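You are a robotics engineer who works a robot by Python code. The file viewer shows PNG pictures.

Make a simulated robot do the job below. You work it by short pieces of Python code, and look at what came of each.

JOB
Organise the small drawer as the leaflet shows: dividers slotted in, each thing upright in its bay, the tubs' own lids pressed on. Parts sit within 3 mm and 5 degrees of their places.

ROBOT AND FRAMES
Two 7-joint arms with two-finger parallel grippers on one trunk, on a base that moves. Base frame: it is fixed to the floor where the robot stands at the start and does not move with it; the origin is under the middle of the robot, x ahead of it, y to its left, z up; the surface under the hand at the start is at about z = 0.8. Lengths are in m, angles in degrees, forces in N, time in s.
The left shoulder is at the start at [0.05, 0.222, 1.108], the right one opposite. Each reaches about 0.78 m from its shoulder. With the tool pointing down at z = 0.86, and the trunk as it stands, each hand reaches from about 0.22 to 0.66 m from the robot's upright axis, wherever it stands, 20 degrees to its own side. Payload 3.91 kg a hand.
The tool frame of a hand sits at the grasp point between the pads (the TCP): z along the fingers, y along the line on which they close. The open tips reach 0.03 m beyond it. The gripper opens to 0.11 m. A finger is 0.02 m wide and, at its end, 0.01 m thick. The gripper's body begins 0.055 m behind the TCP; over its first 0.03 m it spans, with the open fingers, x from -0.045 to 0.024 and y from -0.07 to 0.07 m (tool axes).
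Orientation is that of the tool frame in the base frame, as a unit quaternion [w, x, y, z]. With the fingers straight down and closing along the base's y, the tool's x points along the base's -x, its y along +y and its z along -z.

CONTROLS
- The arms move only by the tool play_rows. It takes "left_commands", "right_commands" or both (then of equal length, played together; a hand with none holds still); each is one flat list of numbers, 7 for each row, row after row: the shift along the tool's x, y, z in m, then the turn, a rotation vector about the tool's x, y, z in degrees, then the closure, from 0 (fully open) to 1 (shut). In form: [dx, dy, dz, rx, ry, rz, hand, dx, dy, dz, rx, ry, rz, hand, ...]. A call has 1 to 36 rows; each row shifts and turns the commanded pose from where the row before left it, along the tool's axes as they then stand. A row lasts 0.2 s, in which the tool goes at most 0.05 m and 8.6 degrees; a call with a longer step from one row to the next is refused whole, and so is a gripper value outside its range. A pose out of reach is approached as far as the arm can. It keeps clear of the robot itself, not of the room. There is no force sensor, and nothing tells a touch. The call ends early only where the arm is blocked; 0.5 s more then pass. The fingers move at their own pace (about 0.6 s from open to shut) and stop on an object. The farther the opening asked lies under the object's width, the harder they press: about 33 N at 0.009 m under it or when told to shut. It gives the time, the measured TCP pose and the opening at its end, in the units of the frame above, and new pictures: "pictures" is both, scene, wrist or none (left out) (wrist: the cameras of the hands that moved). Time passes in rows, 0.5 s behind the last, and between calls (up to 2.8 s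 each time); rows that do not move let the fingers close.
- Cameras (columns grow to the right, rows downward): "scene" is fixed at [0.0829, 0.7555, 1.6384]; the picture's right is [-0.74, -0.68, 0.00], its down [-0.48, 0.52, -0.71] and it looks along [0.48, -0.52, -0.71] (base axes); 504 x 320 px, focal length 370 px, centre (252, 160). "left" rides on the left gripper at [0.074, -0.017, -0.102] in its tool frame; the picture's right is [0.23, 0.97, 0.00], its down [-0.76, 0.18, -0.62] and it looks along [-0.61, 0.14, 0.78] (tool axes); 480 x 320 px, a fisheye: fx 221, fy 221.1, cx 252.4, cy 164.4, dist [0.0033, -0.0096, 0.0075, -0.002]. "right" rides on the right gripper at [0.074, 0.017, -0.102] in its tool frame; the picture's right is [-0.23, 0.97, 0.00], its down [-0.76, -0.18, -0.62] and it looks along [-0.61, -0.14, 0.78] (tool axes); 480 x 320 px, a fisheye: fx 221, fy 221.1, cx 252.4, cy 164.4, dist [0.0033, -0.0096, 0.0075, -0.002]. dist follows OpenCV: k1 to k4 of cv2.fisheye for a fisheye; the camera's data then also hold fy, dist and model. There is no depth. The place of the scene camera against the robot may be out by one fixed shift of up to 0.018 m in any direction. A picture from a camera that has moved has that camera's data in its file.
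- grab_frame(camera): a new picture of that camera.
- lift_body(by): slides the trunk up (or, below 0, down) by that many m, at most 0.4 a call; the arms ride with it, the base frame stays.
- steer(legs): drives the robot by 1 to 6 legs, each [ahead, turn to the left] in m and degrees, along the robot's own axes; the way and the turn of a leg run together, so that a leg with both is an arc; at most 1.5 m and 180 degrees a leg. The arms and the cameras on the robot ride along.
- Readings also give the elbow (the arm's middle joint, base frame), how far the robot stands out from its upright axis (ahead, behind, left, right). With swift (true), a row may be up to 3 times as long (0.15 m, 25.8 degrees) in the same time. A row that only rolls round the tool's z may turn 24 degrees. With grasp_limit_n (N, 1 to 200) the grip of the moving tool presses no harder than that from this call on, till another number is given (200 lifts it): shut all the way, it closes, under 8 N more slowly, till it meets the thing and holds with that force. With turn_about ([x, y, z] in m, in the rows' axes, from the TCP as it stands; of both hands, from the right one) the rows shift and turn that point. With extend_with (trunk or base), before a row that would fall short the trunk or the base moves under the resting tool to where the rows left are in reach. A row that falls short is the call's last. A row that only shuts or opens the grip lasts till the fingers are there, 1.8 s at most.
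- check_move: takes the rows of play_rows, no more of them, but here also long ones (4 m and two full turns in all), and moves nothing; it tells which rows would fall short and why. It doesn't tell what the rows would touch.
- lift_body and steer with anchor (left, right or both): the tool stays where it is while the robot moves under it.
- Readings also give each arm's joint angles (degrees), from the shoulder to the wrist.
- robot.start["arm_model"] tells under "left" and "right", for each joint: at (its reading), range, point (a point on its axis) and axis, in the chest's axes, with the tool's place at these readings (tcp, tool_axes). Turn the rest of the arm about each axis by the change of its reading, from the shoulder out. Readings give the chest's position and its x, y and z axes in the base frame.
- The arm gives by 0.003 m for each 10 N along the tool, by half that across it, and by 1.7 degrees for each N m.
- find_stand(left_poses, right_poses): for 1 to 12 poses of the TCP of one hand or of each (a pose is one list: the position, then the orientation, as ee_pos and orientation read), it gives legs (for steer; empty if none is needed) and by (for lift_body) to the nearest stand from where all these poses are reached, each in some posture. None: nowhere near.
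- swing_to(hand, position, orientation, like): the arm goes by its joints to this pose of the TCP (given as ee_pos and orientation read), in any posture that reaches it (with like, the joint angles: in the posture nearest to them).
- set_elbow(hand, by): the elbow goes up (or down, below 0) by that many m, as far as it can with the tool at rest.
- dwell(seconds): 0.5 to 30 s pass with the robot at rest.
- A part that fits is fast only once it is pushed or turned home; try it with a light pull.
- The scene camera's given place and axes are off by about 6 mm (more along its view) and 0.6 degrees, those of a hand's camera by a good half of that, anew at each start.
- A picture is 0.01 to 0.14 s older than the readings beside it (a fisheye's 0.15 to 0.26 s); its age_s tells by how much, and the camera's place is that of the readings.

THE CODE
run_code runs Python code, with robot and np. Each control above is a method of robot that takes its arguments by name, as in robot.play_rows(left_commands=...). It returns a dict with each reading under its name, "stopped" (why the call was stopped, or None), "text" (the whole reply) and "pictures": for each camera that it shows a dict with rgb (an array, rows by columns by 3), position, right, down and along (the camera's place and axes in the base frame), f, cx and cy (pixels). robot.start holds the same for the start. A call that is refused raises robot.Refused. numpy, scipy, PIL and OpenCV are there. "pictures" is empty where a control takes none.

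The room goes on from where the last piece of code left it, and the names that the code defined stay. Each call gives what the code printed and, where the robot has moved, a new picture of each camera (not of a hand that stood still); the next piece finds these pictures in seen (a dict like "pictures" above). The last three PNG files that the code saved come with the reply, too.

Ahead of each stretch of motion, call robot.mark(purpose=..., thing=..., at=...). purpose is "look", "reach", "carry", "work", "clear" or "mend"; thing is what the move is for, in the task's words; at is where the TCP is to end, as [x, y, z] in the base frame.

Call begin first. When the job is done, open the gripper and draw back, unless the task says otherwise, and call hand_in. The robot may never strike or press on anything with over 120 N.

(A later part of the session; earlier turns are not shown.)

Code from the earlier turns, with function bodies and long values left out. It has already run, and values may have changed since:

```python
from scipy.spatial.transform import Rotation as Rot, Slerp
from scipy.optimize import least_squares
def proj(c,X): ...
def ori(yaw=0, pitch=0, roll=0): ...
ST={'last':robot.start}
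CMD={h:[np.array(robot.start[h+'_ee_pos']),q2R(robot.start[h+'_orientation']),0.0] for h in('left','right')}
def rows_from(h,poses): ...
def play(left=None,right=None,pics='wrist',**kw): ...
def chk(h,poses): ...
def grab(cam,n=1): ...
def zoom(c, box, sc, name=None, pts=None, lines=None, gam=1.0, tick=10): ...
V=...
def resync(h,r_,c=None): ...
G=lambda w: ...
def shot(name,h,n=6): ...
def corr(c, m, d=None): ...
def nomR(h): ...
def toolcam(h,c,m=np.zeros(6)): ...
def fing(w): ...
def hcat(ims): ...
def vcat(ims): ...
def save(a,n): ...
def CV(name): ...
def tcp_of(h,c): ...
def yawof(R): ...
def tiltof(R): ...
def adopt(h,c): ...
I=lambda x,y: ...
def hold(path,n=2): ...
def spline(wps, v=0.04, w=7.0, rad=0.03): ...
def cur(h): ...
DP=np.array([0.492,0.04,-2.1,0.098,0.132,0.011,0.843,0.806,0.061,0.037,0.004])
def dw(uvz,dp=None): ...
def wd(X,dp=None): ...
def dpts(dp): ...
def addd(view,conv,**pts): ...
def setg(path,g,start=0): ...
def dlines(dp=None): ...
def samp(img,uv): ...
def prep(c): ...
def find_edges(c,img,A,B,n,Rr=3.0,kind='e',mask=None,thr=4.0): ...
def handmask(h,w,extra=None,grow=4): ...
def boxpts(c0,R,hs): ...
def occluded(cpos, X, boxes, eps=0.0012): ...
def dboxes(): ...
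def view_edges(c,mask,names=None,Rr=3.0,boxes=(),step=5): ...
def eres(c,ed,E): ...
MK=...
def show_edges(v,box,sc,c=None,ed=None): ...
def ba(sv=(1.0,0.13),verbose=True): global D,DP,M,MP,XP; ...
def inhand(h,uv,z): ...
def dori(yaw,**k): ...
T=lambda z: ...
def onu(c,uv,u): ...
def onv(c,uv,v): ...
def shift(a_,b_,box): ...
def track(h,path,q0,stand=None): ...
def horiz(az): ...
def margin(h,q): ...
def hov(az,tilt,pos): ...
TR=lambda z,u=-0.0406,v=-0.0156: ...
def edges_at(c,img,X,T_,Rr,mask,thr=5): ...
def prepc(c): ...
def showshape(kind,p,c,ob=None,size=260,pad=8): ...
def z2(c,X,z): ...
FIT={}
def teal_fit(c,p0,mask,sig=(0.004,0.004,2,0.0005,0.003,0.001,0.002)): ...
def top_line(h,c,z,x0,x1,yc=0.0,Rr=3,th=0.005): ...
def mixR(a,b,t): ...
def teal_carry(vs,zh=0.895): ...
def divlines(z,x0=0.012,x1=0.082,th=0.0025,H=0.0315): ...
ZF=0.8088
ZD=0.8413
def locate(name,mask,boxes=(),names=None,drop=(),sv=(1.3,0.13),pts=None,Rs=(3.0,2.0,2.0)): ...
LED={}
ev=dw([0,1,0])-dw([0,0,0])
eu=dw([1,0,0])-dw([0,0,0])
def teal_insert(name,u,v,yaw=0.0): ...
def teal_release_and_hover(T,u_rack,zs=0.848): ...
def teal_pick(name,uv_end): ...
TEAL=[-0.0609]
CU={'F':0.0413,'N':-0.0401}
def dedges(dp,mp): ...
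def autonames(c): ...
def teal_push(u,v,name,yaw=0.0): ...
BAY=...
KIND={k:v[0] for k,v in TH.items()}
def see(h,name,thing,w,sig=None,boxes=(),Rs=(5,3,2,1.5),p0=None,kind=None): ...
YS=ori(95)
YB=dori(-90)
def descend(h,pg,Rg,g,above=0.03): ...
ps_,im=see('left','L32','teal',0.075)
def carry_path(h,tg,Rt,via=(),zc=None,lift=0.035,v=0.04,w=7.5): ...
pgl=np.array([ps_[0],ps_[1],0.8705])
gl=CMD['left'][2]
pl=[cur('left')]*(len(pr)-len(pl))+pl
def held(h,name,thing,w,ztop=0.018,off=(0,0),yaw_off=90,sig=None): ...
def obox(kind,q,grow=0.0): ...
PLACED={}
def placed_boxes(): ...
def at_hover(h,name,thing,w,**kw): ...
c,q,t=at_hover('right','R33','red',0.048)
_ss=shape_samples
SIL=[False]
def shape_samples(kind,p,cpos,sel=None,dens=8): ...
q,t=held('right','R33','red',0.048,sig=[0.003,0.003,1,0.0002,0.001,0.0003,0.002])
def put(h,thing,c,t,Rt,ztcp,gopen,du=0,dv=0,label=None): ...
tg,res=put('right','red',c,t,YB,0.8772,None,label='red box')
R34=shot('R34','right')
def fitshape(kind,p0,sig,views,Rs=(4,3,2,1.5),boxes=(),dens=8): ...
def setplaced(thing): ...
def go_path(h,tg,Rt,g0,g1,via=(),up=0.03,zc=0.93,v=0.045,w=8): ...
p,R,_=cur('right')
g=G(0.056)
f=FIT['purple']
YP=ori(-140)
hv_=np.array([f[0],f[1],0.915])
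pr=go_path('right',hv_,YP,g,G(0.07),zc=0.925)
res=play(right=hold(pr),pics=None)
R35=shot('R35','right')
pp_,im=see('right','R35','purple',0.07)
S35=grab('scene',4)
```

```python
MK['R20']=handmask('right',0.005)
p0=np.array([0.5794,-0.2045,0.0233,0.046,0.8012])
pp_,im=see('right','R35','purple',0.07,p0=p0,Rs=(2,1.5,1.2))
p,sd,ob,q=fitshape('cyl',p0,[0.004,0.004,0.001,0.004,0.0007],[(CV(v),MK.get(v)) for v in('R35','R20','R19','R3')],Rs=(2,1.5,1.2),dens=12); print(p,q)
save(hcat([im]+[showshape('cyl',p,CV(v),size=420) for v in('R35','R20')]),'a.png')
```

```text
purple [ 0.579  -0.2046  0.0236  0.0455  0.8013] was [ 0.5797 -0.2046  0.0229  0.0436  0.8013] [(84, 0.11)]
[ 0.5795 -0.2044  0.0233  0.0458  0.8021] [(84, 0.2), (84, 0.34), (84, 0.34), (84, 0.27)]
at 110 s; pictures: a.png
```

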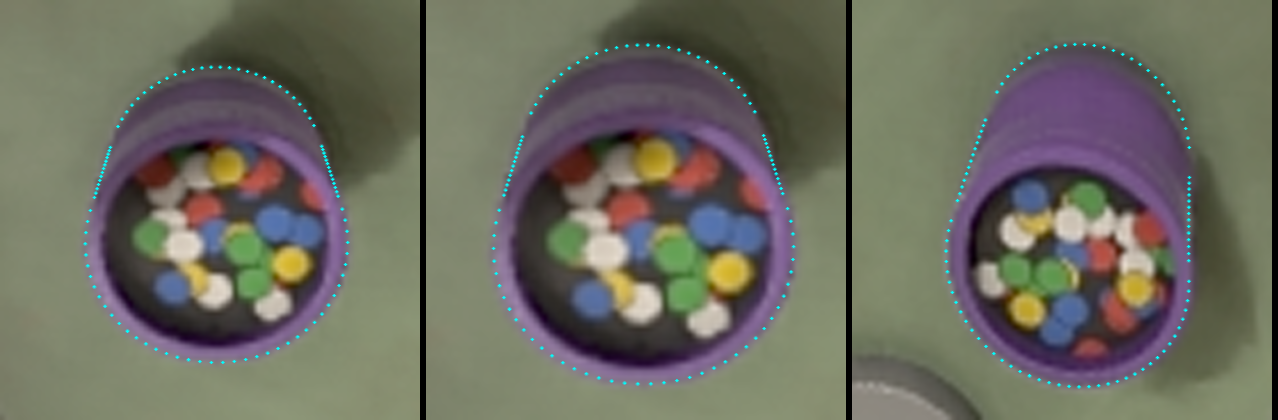

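```python
FIT['purple']=np.array([pp_[0],pp_[1],0.0233,0.046,0.8013])
def pick(h,name,pg,Rg,label,force=14):
    adopt(h,CV(name)); g=CMD[h][2]; pg=np.array(pg); robot.mark(purpose='reach',thing=label,at=list(pg))
    p=cur(h)[0]; path=[(a,b,g) for a,b,_ in (descend(h,pg,Rg,g,above=0.028) if np.linalg.norm(p-pg)>0.035 else [(pg+[0,0,0.012],Rg,g),(pg+[0,0,0.003],Rg,g),(pg,Rg,g)])]
    play(**{h:path},pics=None); return play(**{h:[(pg,Rg,1.0)]},pics=None,grasp_limit_n=force)
def carry(h,thing,Rt,zh,label,name,via=(),zc=None,other=None,**kw):
    tg=dw([*BAY[thing],zh]); path=carry_path(h,tg,Rt,via=via,zc=zc,**kw); msg=chk(h,path+[(tg-[0,0,0.045],Rt,1.0)]); print(len(path),msg)
    if 'every row' not in msg: raise Exception('reach')
    robot.mark(purpose='carry',thing=label,at=list(tg-[0,0,0.045]))
    a={h:hold(path)}
    if other: a['left' if h=='right' else 'right']=other
    r_=play(**a,pics=None); shot(name,h); return r_
res=pick('right','R35',[pp_[0],pp_[1],0.864],YP,'purple tub')
Y180=dori(-180)
res=carry('right','purple',Y180,0.918,'purple tub','R36',zc=0.94,v=0.035)
SIG={'box':[0.003,0.003,1,0.0003,0.001,0.0004,0.002],'cyl':[0.003,0.003,0.0003,0.0004,0.002]}
def held(h,name,thing,w,ztop=0.018,off=(0,0),yaw_off=90,sig=None,Rs=(3,2,1.5,1.2)):
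    c=CV(name); p,R=tcp_of(h,c); f=FIT[thing].copy(); kind=KIND[thing]; hh=f[5] if kind=='box' else f[3]
    ctr=p+R.apply([off[0],off[1],ztop+hh/2]); f[:2]=ctr[:2]; f[-1]=ctr[2]-hh/2
    if kind=='box': f[2]=yawof(R)+yaw_off
    q,sd,ob,qq=fitshape(kind,f,SIG[kind] if sig is None else sig,[(c,handmask(h,w,grow=1))],Rs=Rs,dens=12)
    top=np.array([q[0],q[1],q[-1]+(q[5] if kind=='box' else q[3])]); t=R.inv().apply(top-p)
    print(thing,'held: top centre in tool (mm)',(t*1000).round(1),'yaw off %.2f'%(q[2]-yawof(R)-yaw_off) if kind=='box' else '','size',q[(3 if kind=='box' else 2):-1].round(4),qq)
    return q,t
c,q,t=at_hover('right','R36','purple',0.047,ztop=0.0165)
```

```text
adopt: shift [-0.3 -1.1  1.7] rot [-0.33  0.11 -0.12]
right t 111.4 pos [0.5794, -0.2027, 0.863] err mm [ 0.4  1.9 -1. ] rot err [ 0.12 -0.32 -0.01] w 0.0701 j [83.6, 31.9, -104.7, 90.5, -96.1, 71.7, 0.1]
right t 113.1 pos [0.5795, -0.2027, 0.8629] err mm [ 0.5  1.9 -1.1] rot err [ 0.12 -0.32 -0.01] w 0.046 j [83.6, 31.9, -104.7, 90.5, -96.1, 71.7, 0.1]
11 every row is in reach
right t 115.8 pos [0.5642, 0.0091, 0.9163] err mm [ 0.   0.8 -1.7] rot err [ 0.34 -0.12  0.09] w 0.046 j [86.3, 4.4, -99.3, 91.8, -94.0, 80.2, 70.1]
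R36 cam-derived minus cmd (mm) [-1.1 -0.7  0.6] rot [-27.07 -34.68  98.64]
purple held: top centre in tool (mm) [-0.2 -0.1 15.5]  size [0.0235 0.046 ] [(62, 0.16)]
R36 d [-1.33 -1.02  1.28  0.03  0.04  0.08] sd [0.52 0.46 0.47] {'oR': (23, 0.4), 'bF': (51, -0.2), 'iF': (54, -0.1), 'cF-3': (8, 0.8), 't0-': (3, -1.5), 't1+': (5, 0.1), 't1-': (3, -0.1), 't2+': (8, 0.1), 't2-': (8, 0.2)} 
  TCP in drawer [ 0.0708 -0.0297  0.9169] yaw 180.10 tilt [ 0.22 -0.12]
  top centre in drawer [ 0.0705 -0.0295  0.9014] bay (0.0714, -0.0305)
at 116 s; pictures: scene, right, a.png
```

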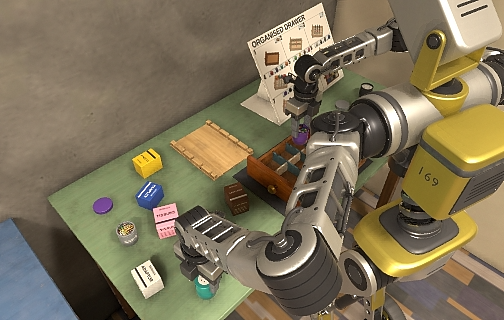

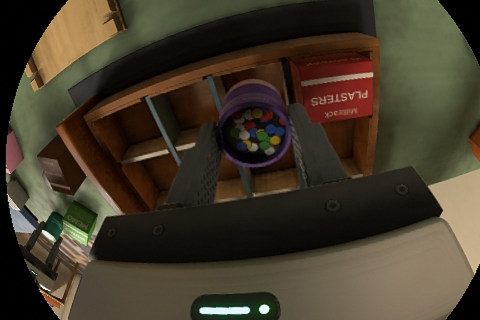

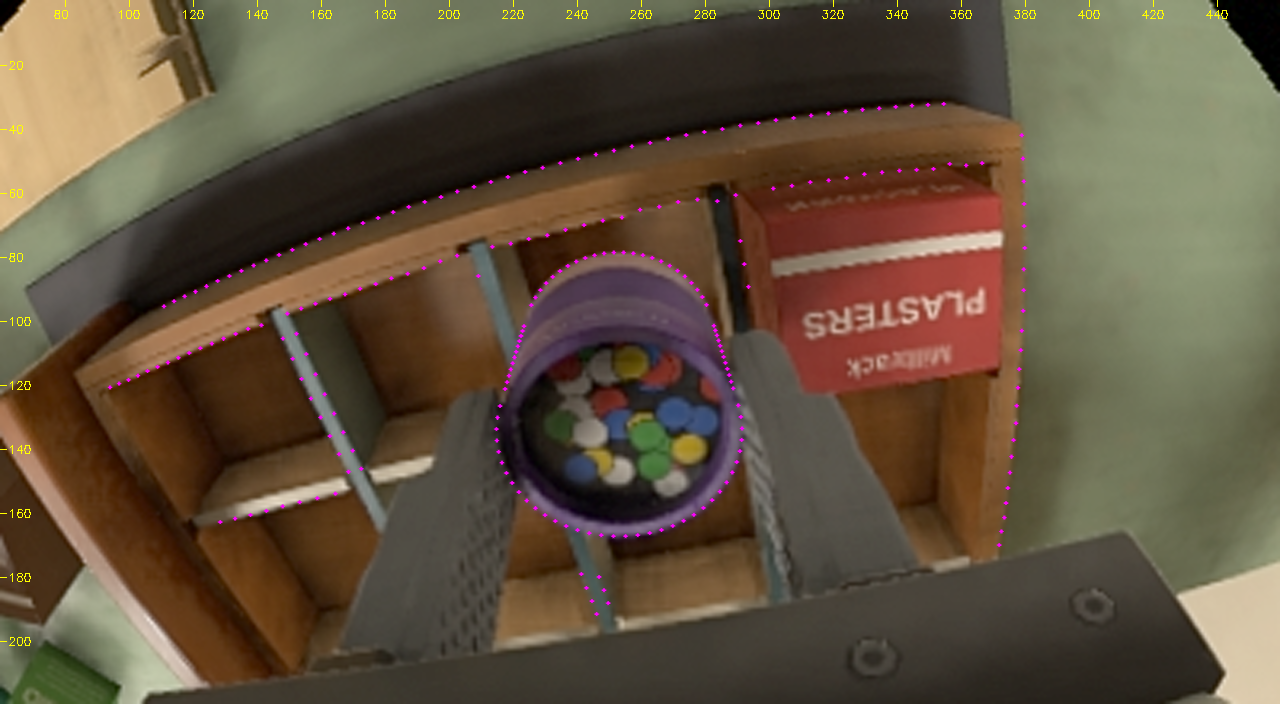

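```python
def check_placed(thing,views,extra=(),Rs=(3,2,1.5),size=300,sil=True):
    kind=KIND[thing]; SIL[0]=sil; bx=dboxes()+[obox(KIND[k],q,0.0005) for k,q in PLACED.items() if k!=thing]+list(extra)
    R=Rot.from_euler('z',DP[2],degrees=True); zc=(ZF+ZD)/2; hz=(ZD-ZF)/2
    bx+=[(dw([u,0,zc]),R,[0.0025,DP[4],hz]) for u in CU.values()]+[(dw([0,v,zc]),R,[DP[3],0.0025,hz]) for v in TEAL]
    sig=[0.003,0.003,2,0.0003,0.0003,0.001,0] if kind=='box' else [0.003,0.003,0.0002,0.001,0]
    q,sd,ob,qq=fitshape(kind,PLACED[thing],sig,[(CV(v),MK.get(v)) for v in views],Rs=Rs,boxes=bx,dens=12); SIL[0]=True
    e=wd([q[0],q[1],0])[:2]-BAY[thing]; print(thing,'off bay (mm)',(e*1000).round(1),'+-',(sd[:2]*1000).round(1),'yaw %.1f'%(q[2]-DP[2]) if kind=='box' else '','top %.4f'%(q[-1]+(q[5] if kind=='box' else q[3])),qq)
    return q,showshape(kind,q,CV(views[0]),size=size)
qr,im=check_placed('red',['R36']); PLACED['red']=qr
tg,res=put('right','purple',c,t,Y180,0.8722,None,label='purple tub')
R37=shot('R37','right')
save(hcat([im,zoom(R37,(160,20,400,200),3,gam=0.7)]),'a.png')
```

```text
red off bay (mm) [-0.6 -0.3] +- [0.4 0.3] yaw 0.1 top 0.8591 [(38, 0.24)]
adopt: shift [-0.6  0.9 -1.1] rot [ 0.22 -0.12  0.1 ]
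right t 117.3 pos [0.5657, 0.0086, 0.874] err mm [1.3 0.4 1.8] rot err [-0.35 -0.11  0.09] w 0.046 j [82.2, 3.2, -103.0, 88.7, -97.9, 76.8, 69.4]
R37 cam-derived minus cmd (mm) [ 1.2 -0.   3.4] rot [-27.58 -34.13  98.81]
at 117 s; pictures: scene, right, a.png
```

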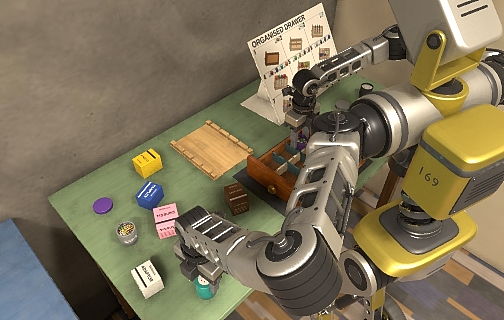

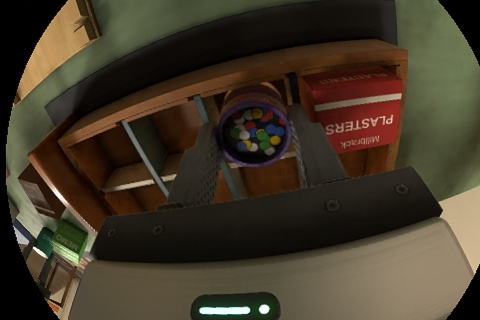

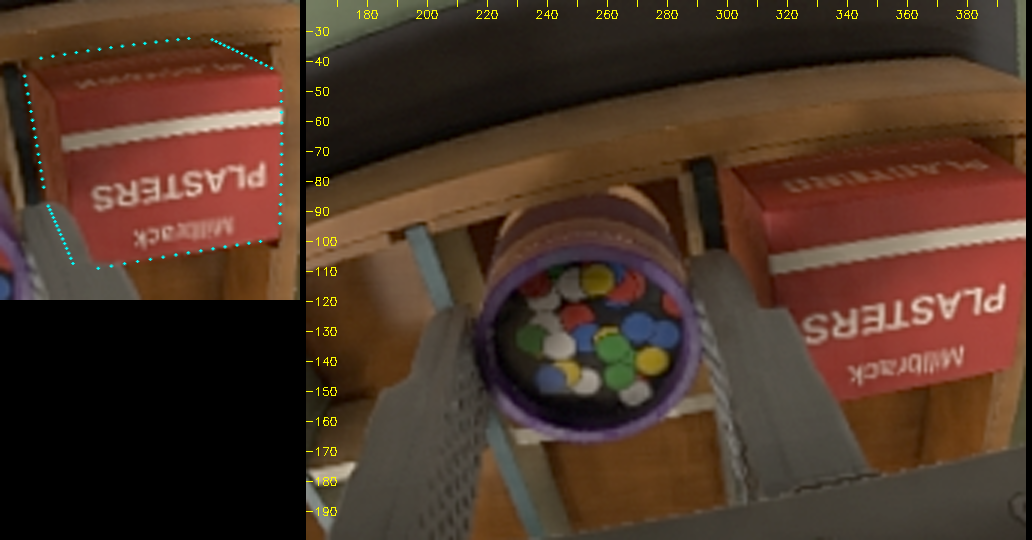

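```python
ZF=0.8098
p,R,_=cur('right'); g=G(0.051)
robot.mark(purpose='clear',thing='purple tub',at=list(p+[0,0,0.04]))
res=play(right=[(p+0.0004*ev,R,g)],pics=None)
setplaced('purple'); f=FIT['orange']; YO=ori(f[2]-90); hv_=np.array([f[0],f[1],0.91])
pr=go_path('right',hv_,YO,g,G(0.075),via=[(0.54,-0.1),(0.47,-0.28)],zc=0.935); print(len(pr),chk('right',pr+[(hv_-[0,0,0.05],YO,g)]))
YL=dori(90)
res=carry('left','teal',YL,0.925,'teal pot','L38',via=[(0.53,0.44),(0.585,0.27),(0.575,0.14)],zc=0.962,other=hold(pr))
R38=shot('R38','right')
c,q,t=at_hover('left','L38','teal',0.046,ztop=0.014)
po_,im=see('right','R38','orange',0.075); save(im,'b.png')
```

```text
right t 118.7 pos [0.5653, 0.0083, 0.8726] err mm [ 0.9 -0.3  0.4] rot err [-0.35 -0.11  0.09] w 0.0518 j [82.0, 3.0, -103.0, 88.4, -97.9, 76.7, 69.3]
11 every row is in reach
18 left hand would fall short: row 16, 17, 18, 19 (row 16: the arm would meet the other arm; short by 0.028 m and 0.0 degrees; the last pose is in reach with the trunk moved by -0.15 m; with extend_with the robot looks for a place from which the rows are in reach)
Traceback (most recent call last):
  File "code85", line 9, in <module>
    res=carry('left','teal',YL,0.925,'teal pot','L38',via=[(0.53,0.44),(0.585,0.27),(0.575,0.14)],zc=0.962,other=hold(pr))
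  File "code83", line 9, in carry
    if 'every row' not in msg: raise Exception('reach')
                               ^^^^^^^^^^^^^^^^^^^^^^^^
Exception: reach
at 119 s; pictures: scene, right
```

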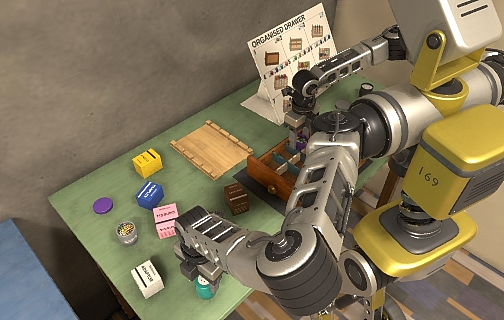

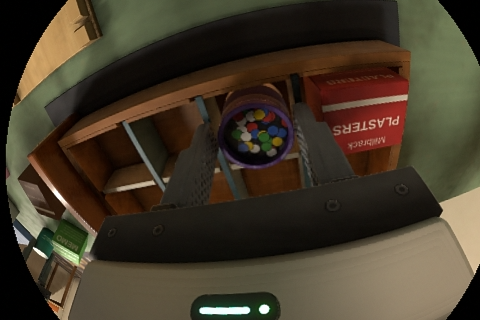

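```python
def chk2(left=None,right=None):
    n=max(len(left or []),len(right or [])); a={}
    if left: a['left_commands']=rows_from('left',(left+[left[-1]]*(n-len(left)))[:36])
    if right: a['right_commands']=rows_from('right',(right+[right[-1]]*(n-len(right)))[:36])
    return robot.check_move(**a)['text']
def carry(h,thing,Rt,zh,label,name,via=(),zc=None,other=None,delay=0,duv=(0,0),**kw):
    tg=dw([BAY[thing][0]+duv[0],BAY[thing][1]+duv[1],zh]); path=[cur(h)]*delay+carry_path(h,tg,Rt,via=via,zc=zc,**kw); oh='left' if h=='right' else 'right'
    a={h:path+[(tg-[0,0,0.045],Rt,1.0)]}
    if other: a[oh]=other
    msg=chk2(**a); print(len(path),msg)
    if 'every row' not in msg: raise Exception('reach')
    robot.mark(purpose='carry',thing=label,at=list(tg-[0,0,0.045]))
    a[h]=hold(path); r_=play(**a,pics=None); shot(name,h); return r_
res=carry('left','teal',YL,0.925,'teal pot','L38',via=[(0.53,0.44),(0.585,0.27),(0.575,0.14)],zc=0.962,other=hold(pr))
R38=shot('R38','right')
c,q,t=at_hover('left','L38','teal',0.046,ztop=0.014)
po_,im=see('right','R38','orange',0.075); save(im,'b.png')
```

```text
18 every row is in reach
left t 122.9 pos [0.5673, 0.0693, 0.9234] err mm [ 0.7  0.  -1.6] rot err [-0.32  0.01  0.16] w 0.0457 j [68.9, 38.7, -79.6, 118.8, -105.9, 94.8, 5.9]
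right t 122.9 pos [0.4185, -0.3616, 0.9113] err mm [2.2 1.2 1.3] rot err [-0.18  0.18 -0.06] w 0.0752 j [90.9, 75.6, -106.3, 115.4, -96.7, 76.2, -17.7]
L38 cam-derived minus cmd (mm) [-0.2  0.3 -1.8] rot [-32.24 -25.68  73.66]
R38 cam-derived minus cmd (mm) [1.4 1.1 1.7] rot [-27.71 -34.68  98.72]
teal held: top centre in tool (mm) [ 0.3 -0.5 12. ]  size [0.0236 0.0551] [(55, 0.26)]
L38 d [ 0.74 -0.43  1.66  0.04  0.    0.07] sd [0.43 0.43 0.48] {'oF': (18, -0.8), 'oN': (37, -0.3), 'iN': (38, -0.2), 'cF-0': (1, 0.3), 'cF-1': (10, 0.3), 'cF-2': (1, 0.2), 'cF-3': (1, 0.2), 'cN-0': (8, 0.1), 'cN-1': (9, 0.3), 'cN-2': (8, 0.3), 'cN-3': (2, 0.3), 't0+': (31, 0.5), 't0-': (33, -0.2), 't1+': (35, 0.1), 't1-': (24, -0.2), 't2+': (12, 0.1), 't2-': (14, -0.4)} 
  TCP in drawer [0.0706 0.0309 0.9213] yaw 89.95 tilt [-0.22 -0.11]
  top centre in drawer [0.0712 0.0305 0.9093] bay (0.0714, 0.0305)
orange [  0.4171  -0.3635 -51.1293   0.0477   0.0593   0.0443   0.8008] was [  0.4163  -0.3628 -51.7634   0.0484   0.0597   0.043    0.8013] [(72, 0.11)]
at 123 s; pictures: scene, right, left, a.png, b.png
```

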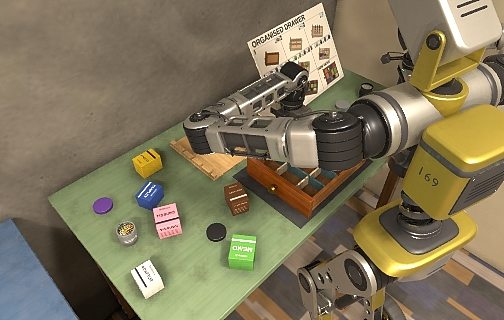

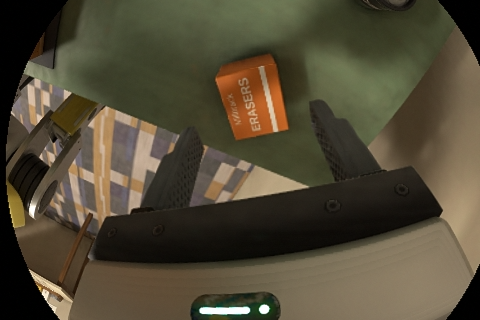

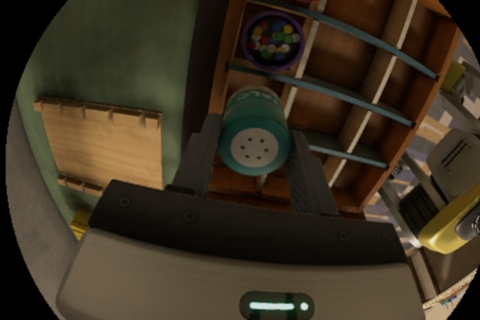

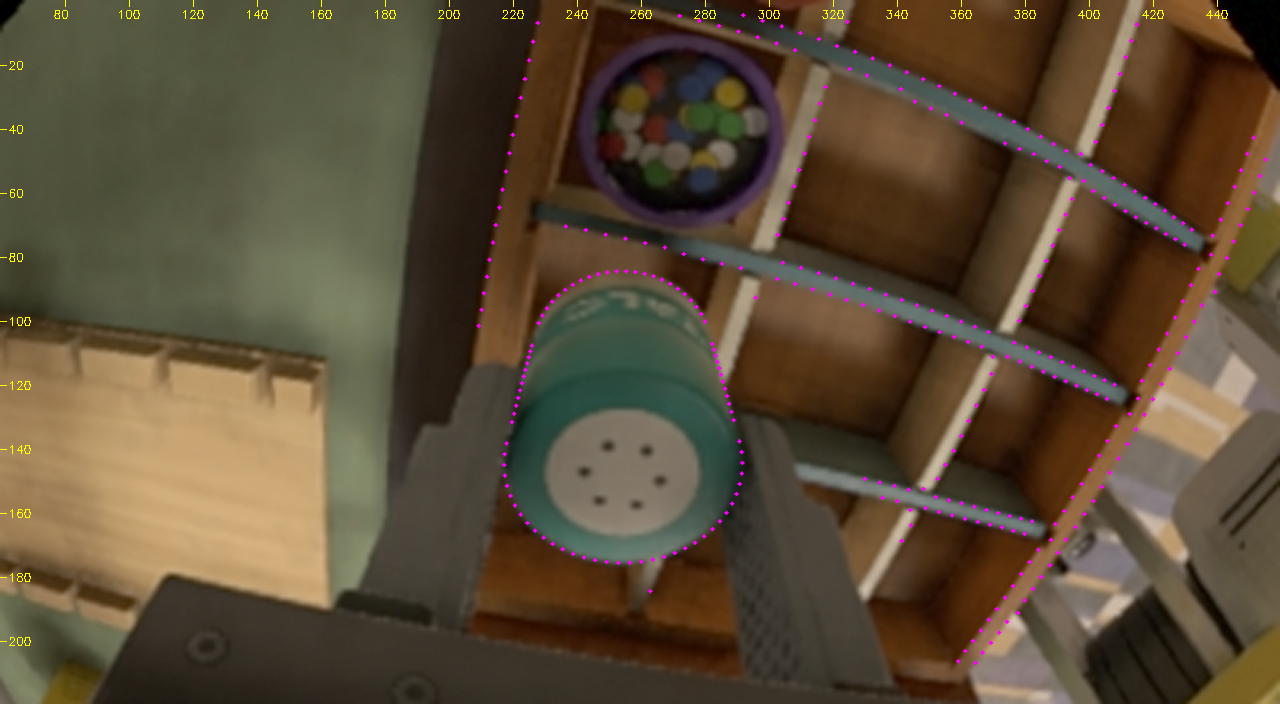

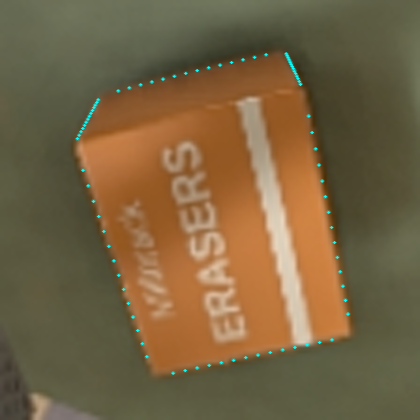

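```python
qp,im=check_placed('purple',['L38'],Rs=(2,1.5,1.2))
FIT['orange']=po_
def put_path(h,thing,c,t,Rt,ztcp,du=0,dv=0):
    adopt(h,c); tg=dw([BAY[thing][0]+du,BAY[thing][1]+dv,0]); tg=tg-Rt.apply(t); tg[2]=ztcp; p,R,g=cur(h)
    zs=[p[2]-0.003]+list(np.linspace(p[2]-0.011,ztcp+0.004,max(2,int(np.ceil((p[2]-ztcp-0.015)/0.012))+1)))+[ztcp]
    return [(np.r_[tg[:2],z],Rt,g) for z in zs]
def pick_path(h,name,pg,Rg):
    adopt(h,CV(name)); g=CMD[h][2]; pg=np.array(pg); return [(a,b,g) for a,b,_ in descend(h,pg,Rg,g,above=0.028)]
pl=put_path('left','teal',c,t,YL,0.8772)
pgo=np.array([po_[0],po_[1],po_[6]+po_[5]+0.03-0.011]); YO=ori(po_[2]-90); pr=pick_path('right','R38',pgo,YO)
robot.mark(purpose='carry',thing='teal pot',at=list(pl[-1][0]))
res=play(left=pl,right=pr,pics=None)
robot.mark(purpose='clear',thing='teal pot',at=list(pl[-1][0]+[0,0,0.04]))
res=play(left=[(pl[-1][0],YL,G(0.056))],right=[(pgo,YO,1.0)],pics=None,grasp_limit_n=14)
setplaced('teal')
g=G(0.056); f=FIT['green']
for yw in(f[2]+90,f[2]+180,f[2]+270):
    hv_=np.array([f[0],f[1],0.92]); pl=go_path('left',hv_,ori(yw),g,G(0.09),via=[(0.56,0.25),(0.52,0.38)],zc=0.95) if yw<200 else None
    if pl: print(yw,chk('left',pl+[(hv_-[0,0,0.05],ori(yw),g)]))
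```

```text
purple off bay (mm) [0.4 0.2] +- [0.2 0.2]  top 0.8568 [(36, 0.19)]
adopt: shift [-0.8  0.4 -3.7] rot [-0.22 -0.11 -0.05]
adopt: shift [1.1 0.5 2.1] rot [-0.25  0.23  0.13]
left t 124.2 pos [0.5677, 0.0682, 0.8806] err mm [ 1.6 -1.4  3.4] rot err [0.17 0.32 0.16] w 0.0457 j [64.7, 38.2, -82.9, 115.8, -111.3, 90.7, 4.2]
right t 124.2 pos [0.4168, -0.3634, 0.8648] err mm [-0.3  0.1  0.7] rot err [ 0.11 -0.32 -0.19] w 0.0752 j [84.7, 73.5, -108.5, 111.9, -100.8, 68.5, -18.1]
left t 126.0 pos [0.5672, 0.0692, 0.8803] err mm [ 1.1 -0.4  3.1] rot err [0.09 0.24 0.16] w 0.0557 j [64.6, 38.2, -83.0, 115.8, -111.5, 90.6, 4.3]
right t 126.0 pos [0.4167, -0.3634, 0.8648] err mm [-0.4  0.1  0.7] rot err [ 0.11 -0.32 -0.19] w 0.0477 j [84.7, 73.5, -108.5, 112.0, -100.8, 68.5, -18.1]
35.47752144194174 left hand would fall short: row 10, 11, 12 (row 10: joint 4 at its end (1 is at the shoulder); short by 0.022 m and 3.0 degrees; the last pose is in reach with the trunk moved by 0.05 m; with extend_with the robot looks for a place from which the rows are in reach)
125.47752144194175 left hand would fall short: row 10, 11 (row 10: joint 4 at its end (1 is at the shoulder); short by 0.022 m and 2.0 degrees; the last pose is in reach with the trunk moved by 0.05 m; with extend_with the robot looks for a place from which the rows are in reach)
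at 126 s; pictures: scene, right, left
```

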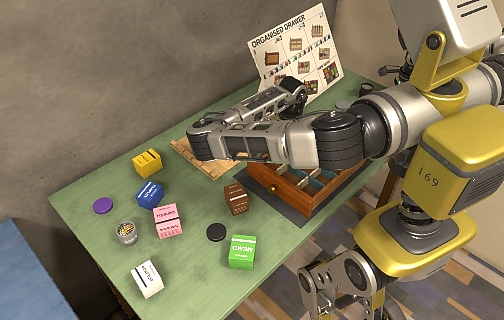

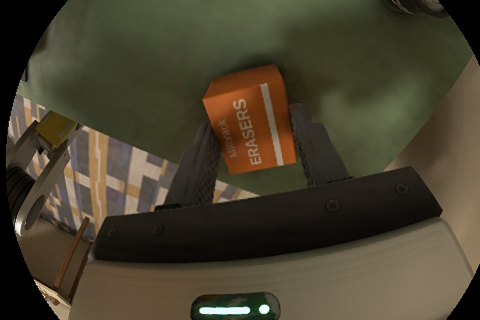

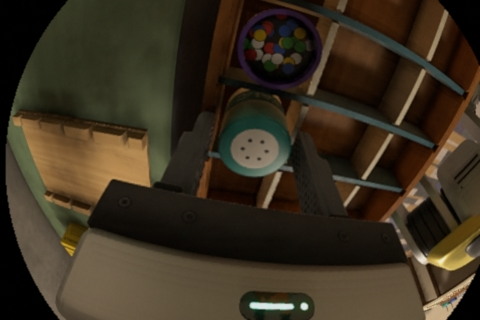

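```python
ch0=np.array(res['chest position']); r0=res
robot.mark(purpose='carry',thing='orange box',at=list(dw([*BAY['orange'],0.877])))
res=robot.lift_body(by=0.055); ST['last']=res; print(res['stopped'],res['t'],res['chest position'],ch0,res['trunk travel left (down, up)'])
for h in('left','right'):
    print(h,np.array(res[h+'_ee_pos'])-r0[h+'_ee_pos'],res[h+'_width']); CMD[h][0]=np.array(CMD[h][0])+[0,0,0.055]
STAND=(0.1892,0.0836,-20.1,0.1255)
f=FIT['green']; YG=ori(f[2]+180); hv_=np.array([f[0],f[1],0.92]); g=G(0.056)
pl=spline([cur('left'),([0.565,0.12,0.955],mixR(YL,YG,0.15),g),([0.555,0.26,0.955],mixR(YL,YG,0.5),g),([0.50,0.38,0.94],mixR(YL,YG,0.85),g),(hv_,YG,g)],v=0.045); pl=[(a,b,G(0.088)) for a,b,_ in pl]
tg=dw([*BAY['orange'],0.921]); p,R,_=cur('right')
pr=spline([cur('right'),(p+[0.03,0.08,0.025],mixR(R,YB,0.15),1.0),([0.53,-0.08,0.955],mixR(R,YB,0.7),1.0),(tg+[-0.005,-0.05,0.025],YB,1.0),(tg+[0,0,0.012],YB,1.0),(tg,YB,1.0)],v=0.04)
print(len(pl),len(pr),chk2(pl+[(hv_-[0,0,0.05],YG,g)],pr+[(tg-[0,0,0.045],YB,1.0)]))
print(track('right',pr+[(tg-[0,0,0.045],YB,1.0)],res['right_joint angles']),track('left',pl+[(hv_-[0,0,0.05],YG,g)],res['left_joint angles']))
```

```text
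None 127.3 [0.1902, 0.0847, 1.2332] [0.191  0.0826 1.1775] [-0.475, 0.007]
left [-0.0001 -0.0001  0.0528] 0.0557
right [ 0.0015 -0.0009  0.0535] 0.0477
10 15 left hand would fall short: row 10 (row 10: joint 4 at its end (1 is at the shoulder); short by 0.025 m and 2.0 degrees; another posture of the arm reaches the last pose; with extend_with the robot looks for a place from which the rows are in reach)
(array([  63.,  -20.,  -94.,   62., -115.,   83.,  -24.]), np.float64(0.0003)) (array([  38.,  109., -104.,  138., -138.,   39.,   16.]), np.float64(0.0128))
at 127 s; pictures: scene, right, left
```

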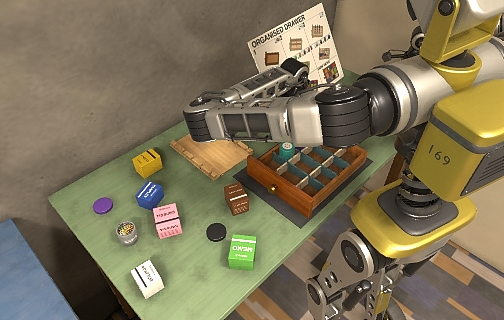

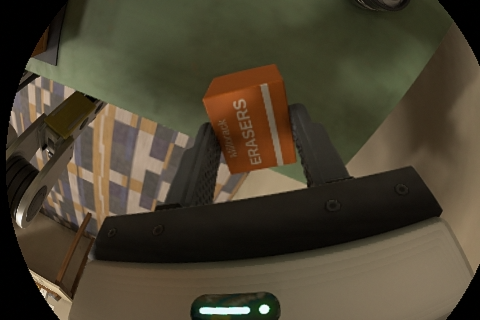

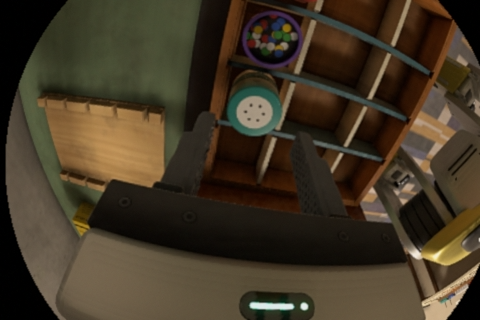

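```python
out_=np.array([0.665,0.747,0]); hv_=np.array([f[0],f[1],0.912])+0.03*out_
pl=spline([cur('left'),([0.565,0.12,0.955],mixR(YL,YG,0.15),g),([0.555,0.26,0.955],mixR(YL,YG,0.5),g),([0.51,0.39,0.935],mixR(YL,YG,0.85),g),(hv_,YG,g)],v=0.045); pl=[(a,b,G(0.1)) for a,b,_ in pl]
fin=[(np.array([f[0],f[1],0.89])+0.012*out_,YG,0),(np.array([f[0],f[1],0.878])+0.003*out_,YG,0),(np.array([f[0],f[1],0.868]),YG,0)]
msg=chk2(pl+fin,pr+[(tg-[0,0,0.045],YB,1.0)]); print(msg)
if 'every row' in msg:
    res=play(left=hold(pl),right=hold(pr),pics=None)
    R39=shot('R39','right'); L39=shot('L39','left')
    c,q,t=at_hover('right','R39','orange',0.048,ztop=0.019)
    pg_,im=see('left','L39','green',0.1); save(im,'b.png')
```

```text
every row is in reach
left t 130.7 pos [0.4501, 0.4292, 0.915] err mm [-0.5 -2.1  3. ] rot err [ 0.31  0.1  -0.09] w 0.1001 j [48.7, 120.9, -101.6, 139.4, -117.1, 44.6, -6.6]
right t 130.7 pos [0.5725, 0.1368, 0.9242] err mm [3.2 0.1 3.2] rot err [ 0.16 -0.   -0.25] w 0.0477 j [79.4, -20.4, -103.2, 67.0, -95.5, 77.3, -18.4]
R39 cam-derived minus cmd (mm) [ 1.7 -0.6  3.1] rot [-27.25 -34.48  99.06]
L39 cam-derived minus cmd (mm) [-0.4 -1.4  4.1] rot [-32.65 -26.09  73.72]
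orange held: top centre in tool (mm) [ 0.4  0.3 20.2] yaw off -0.18 size [0.0476 0.0592 0.0442] [(55, 0.13)]
R39 d [ 0.21 -1.83  0.77  0.06  0.02  0.05] sd [0.52 0.61 0.65] {'oF': (5, -0.2), 'oN': (16, -0.1), 'iN': (16, -0.0), 'cN-2': (1, 0.5), 'cN-3': (10, 0.3), 't1+': (2, 0.8), 't1-': (5, -0.0), 't2+': (12, 0.1), 't2-': (10, -0.4)} 
  TCP in drawer [0.0735 0.0987 0.9222] yaw -90.19 tilt [ 0.13 -0.11]
  top centre in drawer [0.0738 0.0991 0.902 ] bay (0.0714, 0.098)
green [  0.4299   0.408  -54.961    0.068    0.0559   0.049    0.8008] was [  0.4306   0.4089 -54.5225   0.0671   0.0578   0.0494   0.8013] [(67, 0.21)]
at 131 s; pictures: scene, right, left, a.png, b.png
```

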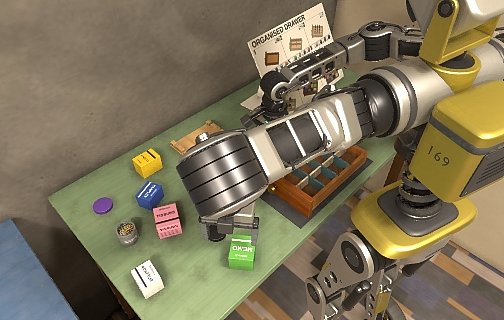

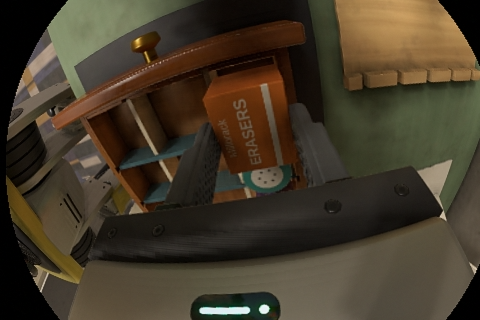

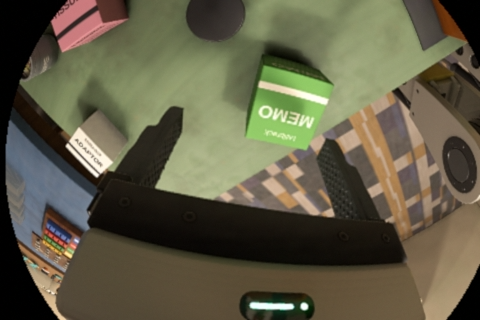

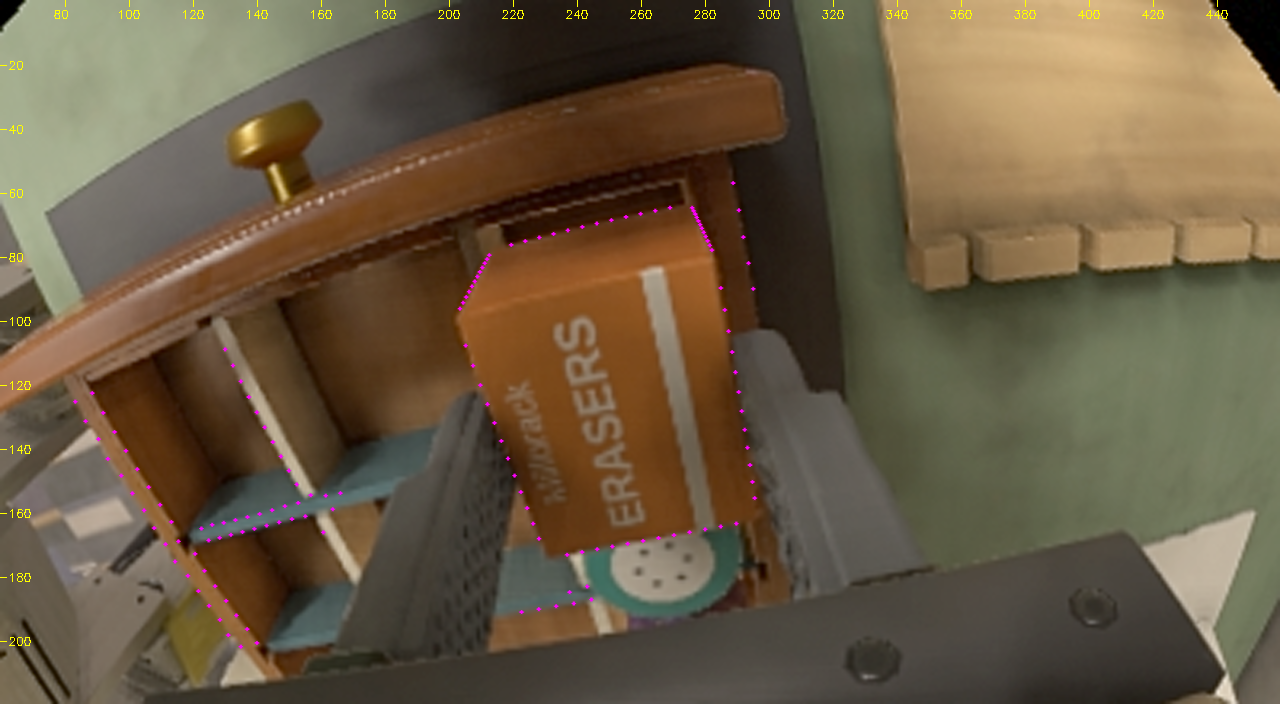

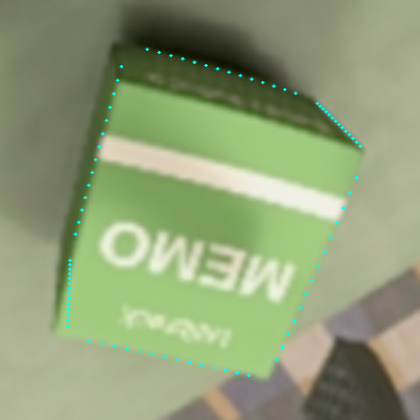

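```python
FIT['green'][3:5]=[0.0677,0.0597]; SIL[0]=False
pg_,im=see('left','L39','green',0.1,sig=[0.004,0.004,2,0.0005,0.0003,0.002,0.0015]); SIL[0]=True; save(im,'b.png'); FIT['green']=pg_
pr=put_path('right','orange',c,t,YB,0.8772)
adopt('left',CV('L39')); YG=ori(pg_[2]+180); gl=CMD['left'][2]; zg=pg_[6]+pg_[5]+0.03-0.0125; b0=np.array([pg_[0],pg_[1],0]); print(zg)
pl=[(b0+[0,0,0.903]+0.021*out_,YG,gl),(b0+[0,0,0.891]+0.012*out_,YG,gl),(b0+[0,0,0.88]+0.004*out_,YG,gl),(b0+[0,0,0.872],YG,gl),(b0+[0,0,zg],YG,gl)]
msg=chk2(pl,pr); print(msg)
if 'every row' in msg:
    robot.mark(purpose='carry',thing='orange box',at=list(pr[-1][0]))
    res=play(left=pl,right=pr,pics=None)
    R40=shot('R40','right'); L40=shot('L40','left')
    save(hcat([zoom(R40,(130,20,380,200),2.5,gam=0.7),zoom(L40,(130,20,380,200),2.5,gam=0.7)]),'a.png')
```

```text
green [  0.4319   0.4092 -54.4436   0.0676   0.0596   0.05     0.8006] was [  0.4306   0.4089 -54.5225   0.0677   0.0597   0.0494   0.8013] [(84, 0.1)]
adopt: shift [2.1 0.6 1.2] rot [ 0.13 -0.11 -0.19]
adopt: shift [-0.5 -0.7  4.5] rot [ 0.3   0.16 -0.16]
0.8681002226636844
every row is in reach
left t 132.2 pos [0.4322, 0.4087, 0.8678] err mm [ 0.3 -0.5 -0.3] rot err [-0.   -0.26  0.29] w 0.1001 j [51.0, 110.7, -114.4, 137.8, -136.6, 42.1, 11.5]
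right t 132.2 pos [0.5684, 0.1348, 0.8776] err mm [-0.6 -1.6  0.4] rot err [ 0.16 -0.    0.16] w 0.0477 j [74.3, -21.3, -107.5, 63.3, -98.2, 73.1, -20.0]
R40 cam-derived minus cmd (mm) [-0.9 -2.9 -0.3] rot [-27.27 -34.41  98.63]
L40 cam-derived minus cmd (mm) [-0.3 -1.  -0.8] rot [-32.39 -25.7   73.41]
at 132 s; pictures: scene, right, left, b.png, a.png
```

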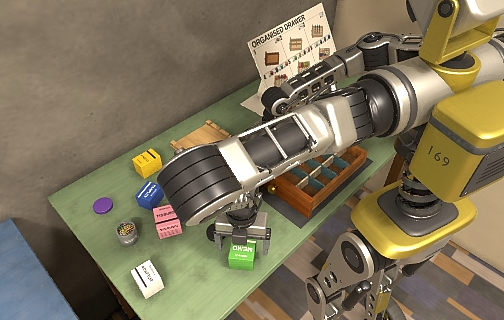

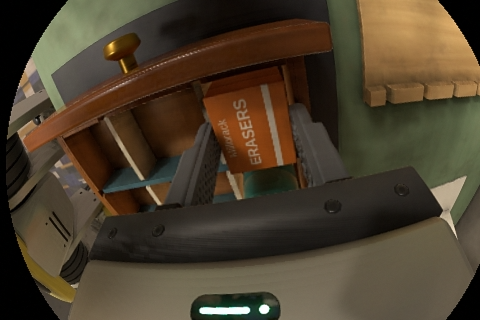

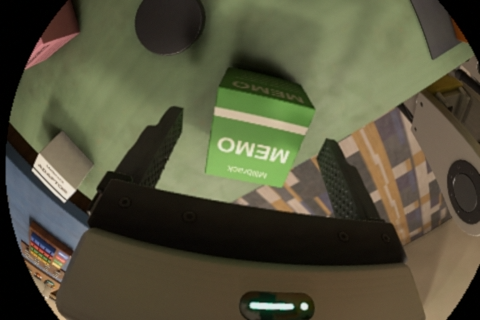

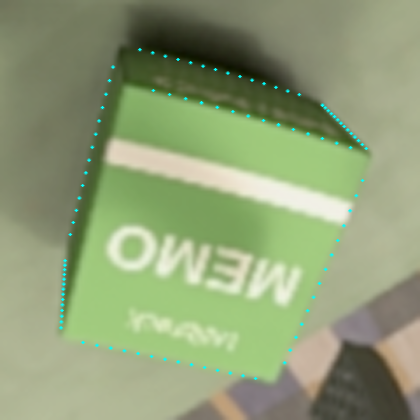

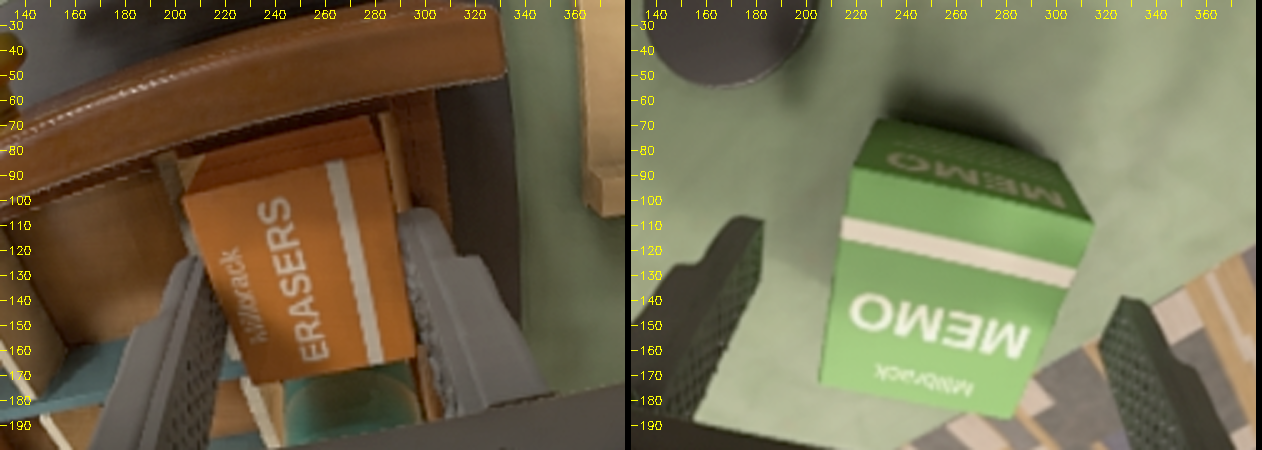

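```python
p,R=tcp_of('right',CV('R40')); qo=FIT['orange'].copy(); top=p+R.apply(t); qo[:2]=top[:2]; qo[2]=yawof(R)+90; qo[6]=top[2]-qo[5]
c=locate('R40',handmask('right',0.048),boxes=[obox('box',qo,0.002)]+placed_boxes(),names=autonames(CV('R40')))
p,R=tcp_of('right',c); print(wd(p+R.apply(t)))
zoom(c,(30,0,400,220),3.2,'a.png',gam=0.7,pts=np.vstack([o[:,1:3] for o in LED['R40'].values()]),tick=20,lines=[dw([[-0.12,0.143,0.8761],[0.12,0.143,0.8761]]),dw([[-0.1,0.1326,0.846],[0.1,0.1326,0.846]])]);
```

```text
R40 d [-0.34 -0.88 -1.83  0.05 -0.06 -0.05] sd [0.43 0.54 0.57] {'oF': (4, -0.1), 'oN': (12, -0.3), 'iN': (12, -0.2), 'cF-2': (2, 0.6), 'cF-3': (1, 0.1), 'cN-2': (1, 0.2), 'cN-3': (12, 0.0), 't2+': (13, 0.2), 't2-': (13, -0.3)} 
  TCP in drawer [0.0706 0.0968 0.8776] yaw -89.75 tilt [0.18 0.11]
[0.0708 0.0972 0.8574]
at 132 s; pictures: a.png
```

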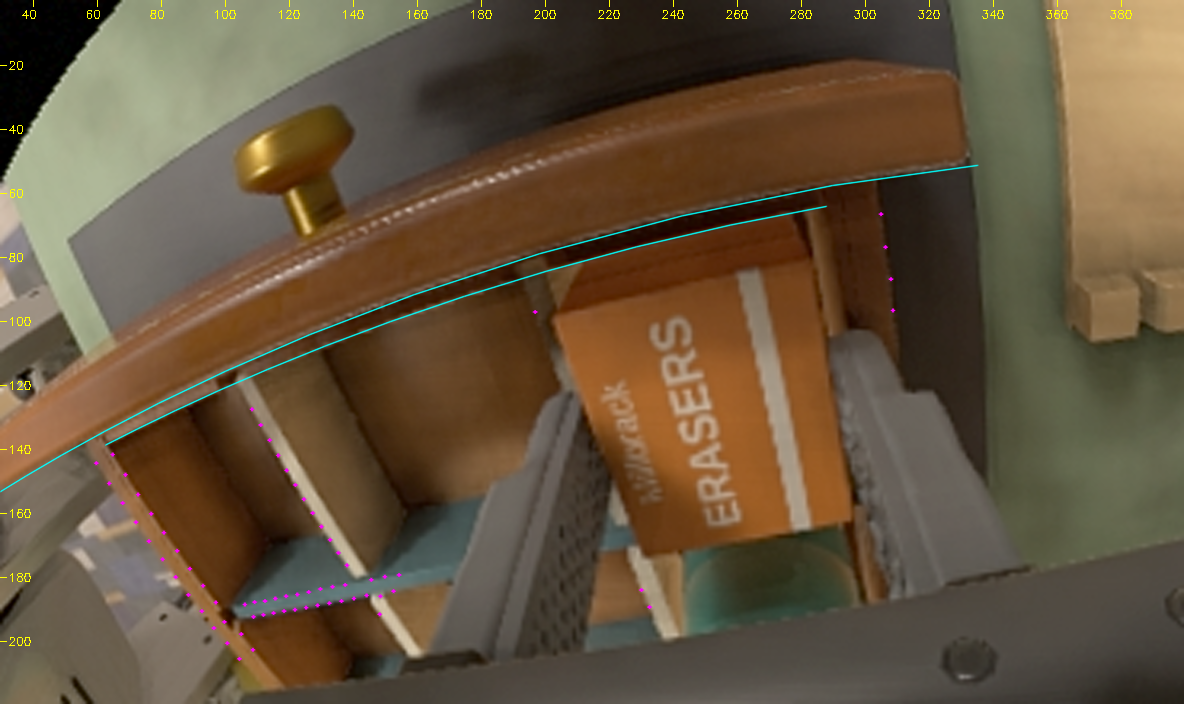

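```python
p,R,_=cur('right'); p=p+0.001*eu+0.0007*ev; pL,RL,_=cur('left')
res=play(right=[(p,R,1.0),(p,R,1.0),(p,R,G(0.056))],left=[(pL,RL,1.0)]*3,pics=None,grasp_limit_n=14)
if res['left_width']>0.0615: res=play(left=[(pL,RL,1.0)],pics=None)
setplaced('orange'); fb=FIT['black']; YK=ori(-75); hv_=np.array([fb[0],fb[1],0.915]); g=G(0.056)
pr=go_path('right',hv_,YK,g,G(0.07),via=[(0.56,0.03),(0.555,-0.3)],zc=0.935,up=0.04)
Y180L=dori(180); tg=dw([*BAY['green'],0.923]); b0=pL*[1,1,0]
pl=[(pL+[0,0,0.003],RL,1.0),(b0+[0,0,0.879]+0.004*out_,RL,1.0),(b0+[0,0,0.895]+0.018*out_,RL,1.0)]
pl+=spline([pl[-1],([0.49,0.40,0.93],mixR(RL,Y180L,0.08),1.0),([0.555,0.30,0.96],mixR(RL,Y180L,0.3),1.0),([0.54,0.14,0.96],mixR(RL,Y180L,0.7),1.0),(tg+[0.008,0.04,0.022],Y180L,1.0),(tg+[0,0,0.01],Y180L,1.0),(tg,Y180L,1.0)],v=0.04)
msg=chk2(pl+[(tg-[0,0,0.045],Y180L,1.0)],pr); print(len(pl),len(pr),msg)
if 'every row' in msg and 0.055<res['left_width']<0.0615:
    robot.mark(purpose='carry',thing='green box',at=list(tg-[0,0,0.045]))
    res=play(left=hold(pl),right=hold(pr),pics=None)
    L41=shot('L41','left'); R41=shot('R41','right')
    c,q,t=at_hover('left','L41','green',0.06,ztop=0.0175,yaw_off=0)
```

```text
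left t 133.5 pos [0.4323, 0.4088, 0.8678] err mm [ 0.4 -0.4 -0.3] rot err [-0.   -0.26  0.44] w 0.0761 j [51.0, 110.6, -114.4, 137.7, -136.6, 42.1, 11.5]
right t 133.5 pos [0.5702, 0.1357, 0.8773] err mm [ 0.2 -1.3  0.1] rot err [-0.01 -0.32  0.16] w 0.0559 j [74.3, -21.6, -107.6, 62.8, -98.3, 73.1, -20.1]
left t 134.2 pos [0.4323, 0.4088, 0.8678] err mm [ 0.4 -0.4 -0.3] rot err [-0.   -0.26  0.44] w 0.0632 j [51.0, 110.6, -114.4, 137.7, -136.6, 42.1, 11.5]
18 15 every row is in reach
at 134 s; pictures: scene, right, left
```

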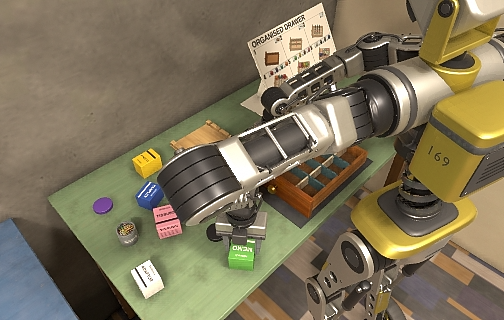

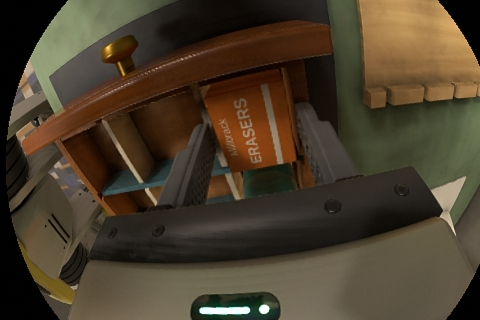

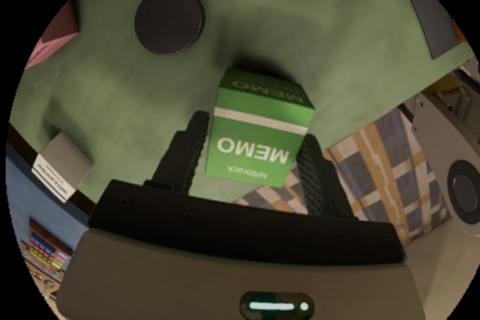

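```python
def finish_grip(h,wmax):
    p,R,_=cur(h); r_=ST['last']
    for i in range(4):
        if r_[h+'_width']<=wmax: break
        r_=play(**{h:[(p,R,1.0)]},pics=None)
    return r_
res=finish_grip('left',0.0605)
if 0.055<res['left_width']<0.0615:
    robot.mark(purpose='carry',thing='green box',at=list(tg-[0,0,0.045]))
    res=play(left=[cur('left')]+hold(pl),right=hold(pr),pics=None)
    L41=shot('L41','left'); R41=shot('R41','right')
    c,q,t=at_hover('left','L41','green',0.06,ztop=0.0175,yaw_off=0)
```

```text
left t 134.7 pos [0.4322, 0.4087, 0.8679] err mm [ 0.3 -0.5 -0.2] rot err [-0.05 -0.1   0.29] w 0.06 j [51.0, 110.7, -114.3, 137.7, -136.3, 42.0, 11.3]
left t 139.0 pos [0.4932, -0.058, 0.9243] err mm [ 3.  -1.7  1.3] rot err [-0.23 -0.11  0.21] w 0.06 j [62.8, 11.1, -86.0, 102.9, -116.5, 94.0, 108.0]
right t 139.0 pos [0.565, -0.4086, 0.9157] err mm [ 0.6 -1.4  0.7] rot err [-0.23 -0.11 -0.05] w 0.0698 j [83.9, 46.6, -106.1, 70.9, -87.6, 69.2, -100.6]
L41 cam-derived minus cmd (mm) [3.  0.1 0.1] rot [-32.71 -25.55  73.64]
R41 cam-derived minus cmd (mm) [ 0.2 -0.2 -0.7] rot [-27.68 -34.79  98.72]
green held: top centre in tool (mm) [-0.7 -0.5 17.3] yaw off -0.18 size [0.0676 0.0596 0.0499] [(57, 0.15)]
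L41 d [-0.03  0.22  0.05 -0.06 -0.17 -0.2 ] sd [0.41 0.42 0.41] {'oF': (1, -1.4), 'oN': (28, -0.3), 'oR': (18, -0.3), 'iN': (28, -0.4), 'cF-0': (11, -0.0), 'cF-1': (10, 0.2), 'cF-2': (8, 0.3), 'cF-3': (7, 0.3), 'cN-1': (2, 0.3), 'cN-2': (7, 0.2), 'cN-3': (7, -0.0), 't0+': (11, 0.3), 't0-': (8, 0.3), 't1+': (31, 0.2), 't1-': (21, 0.0), 't2+': (24, 0.0), 't2-': (24, -0.3)} 
  TCP in drawer [ 0.0026 -0.098   0.9234] yaw 180.15 tilt [0.   0.13]
  top centre in drawer [ 0.0019 -0.0974  0.906 ] bay (0, -0.098)
at 139 s; pictures: scene, right, left, a.png
```

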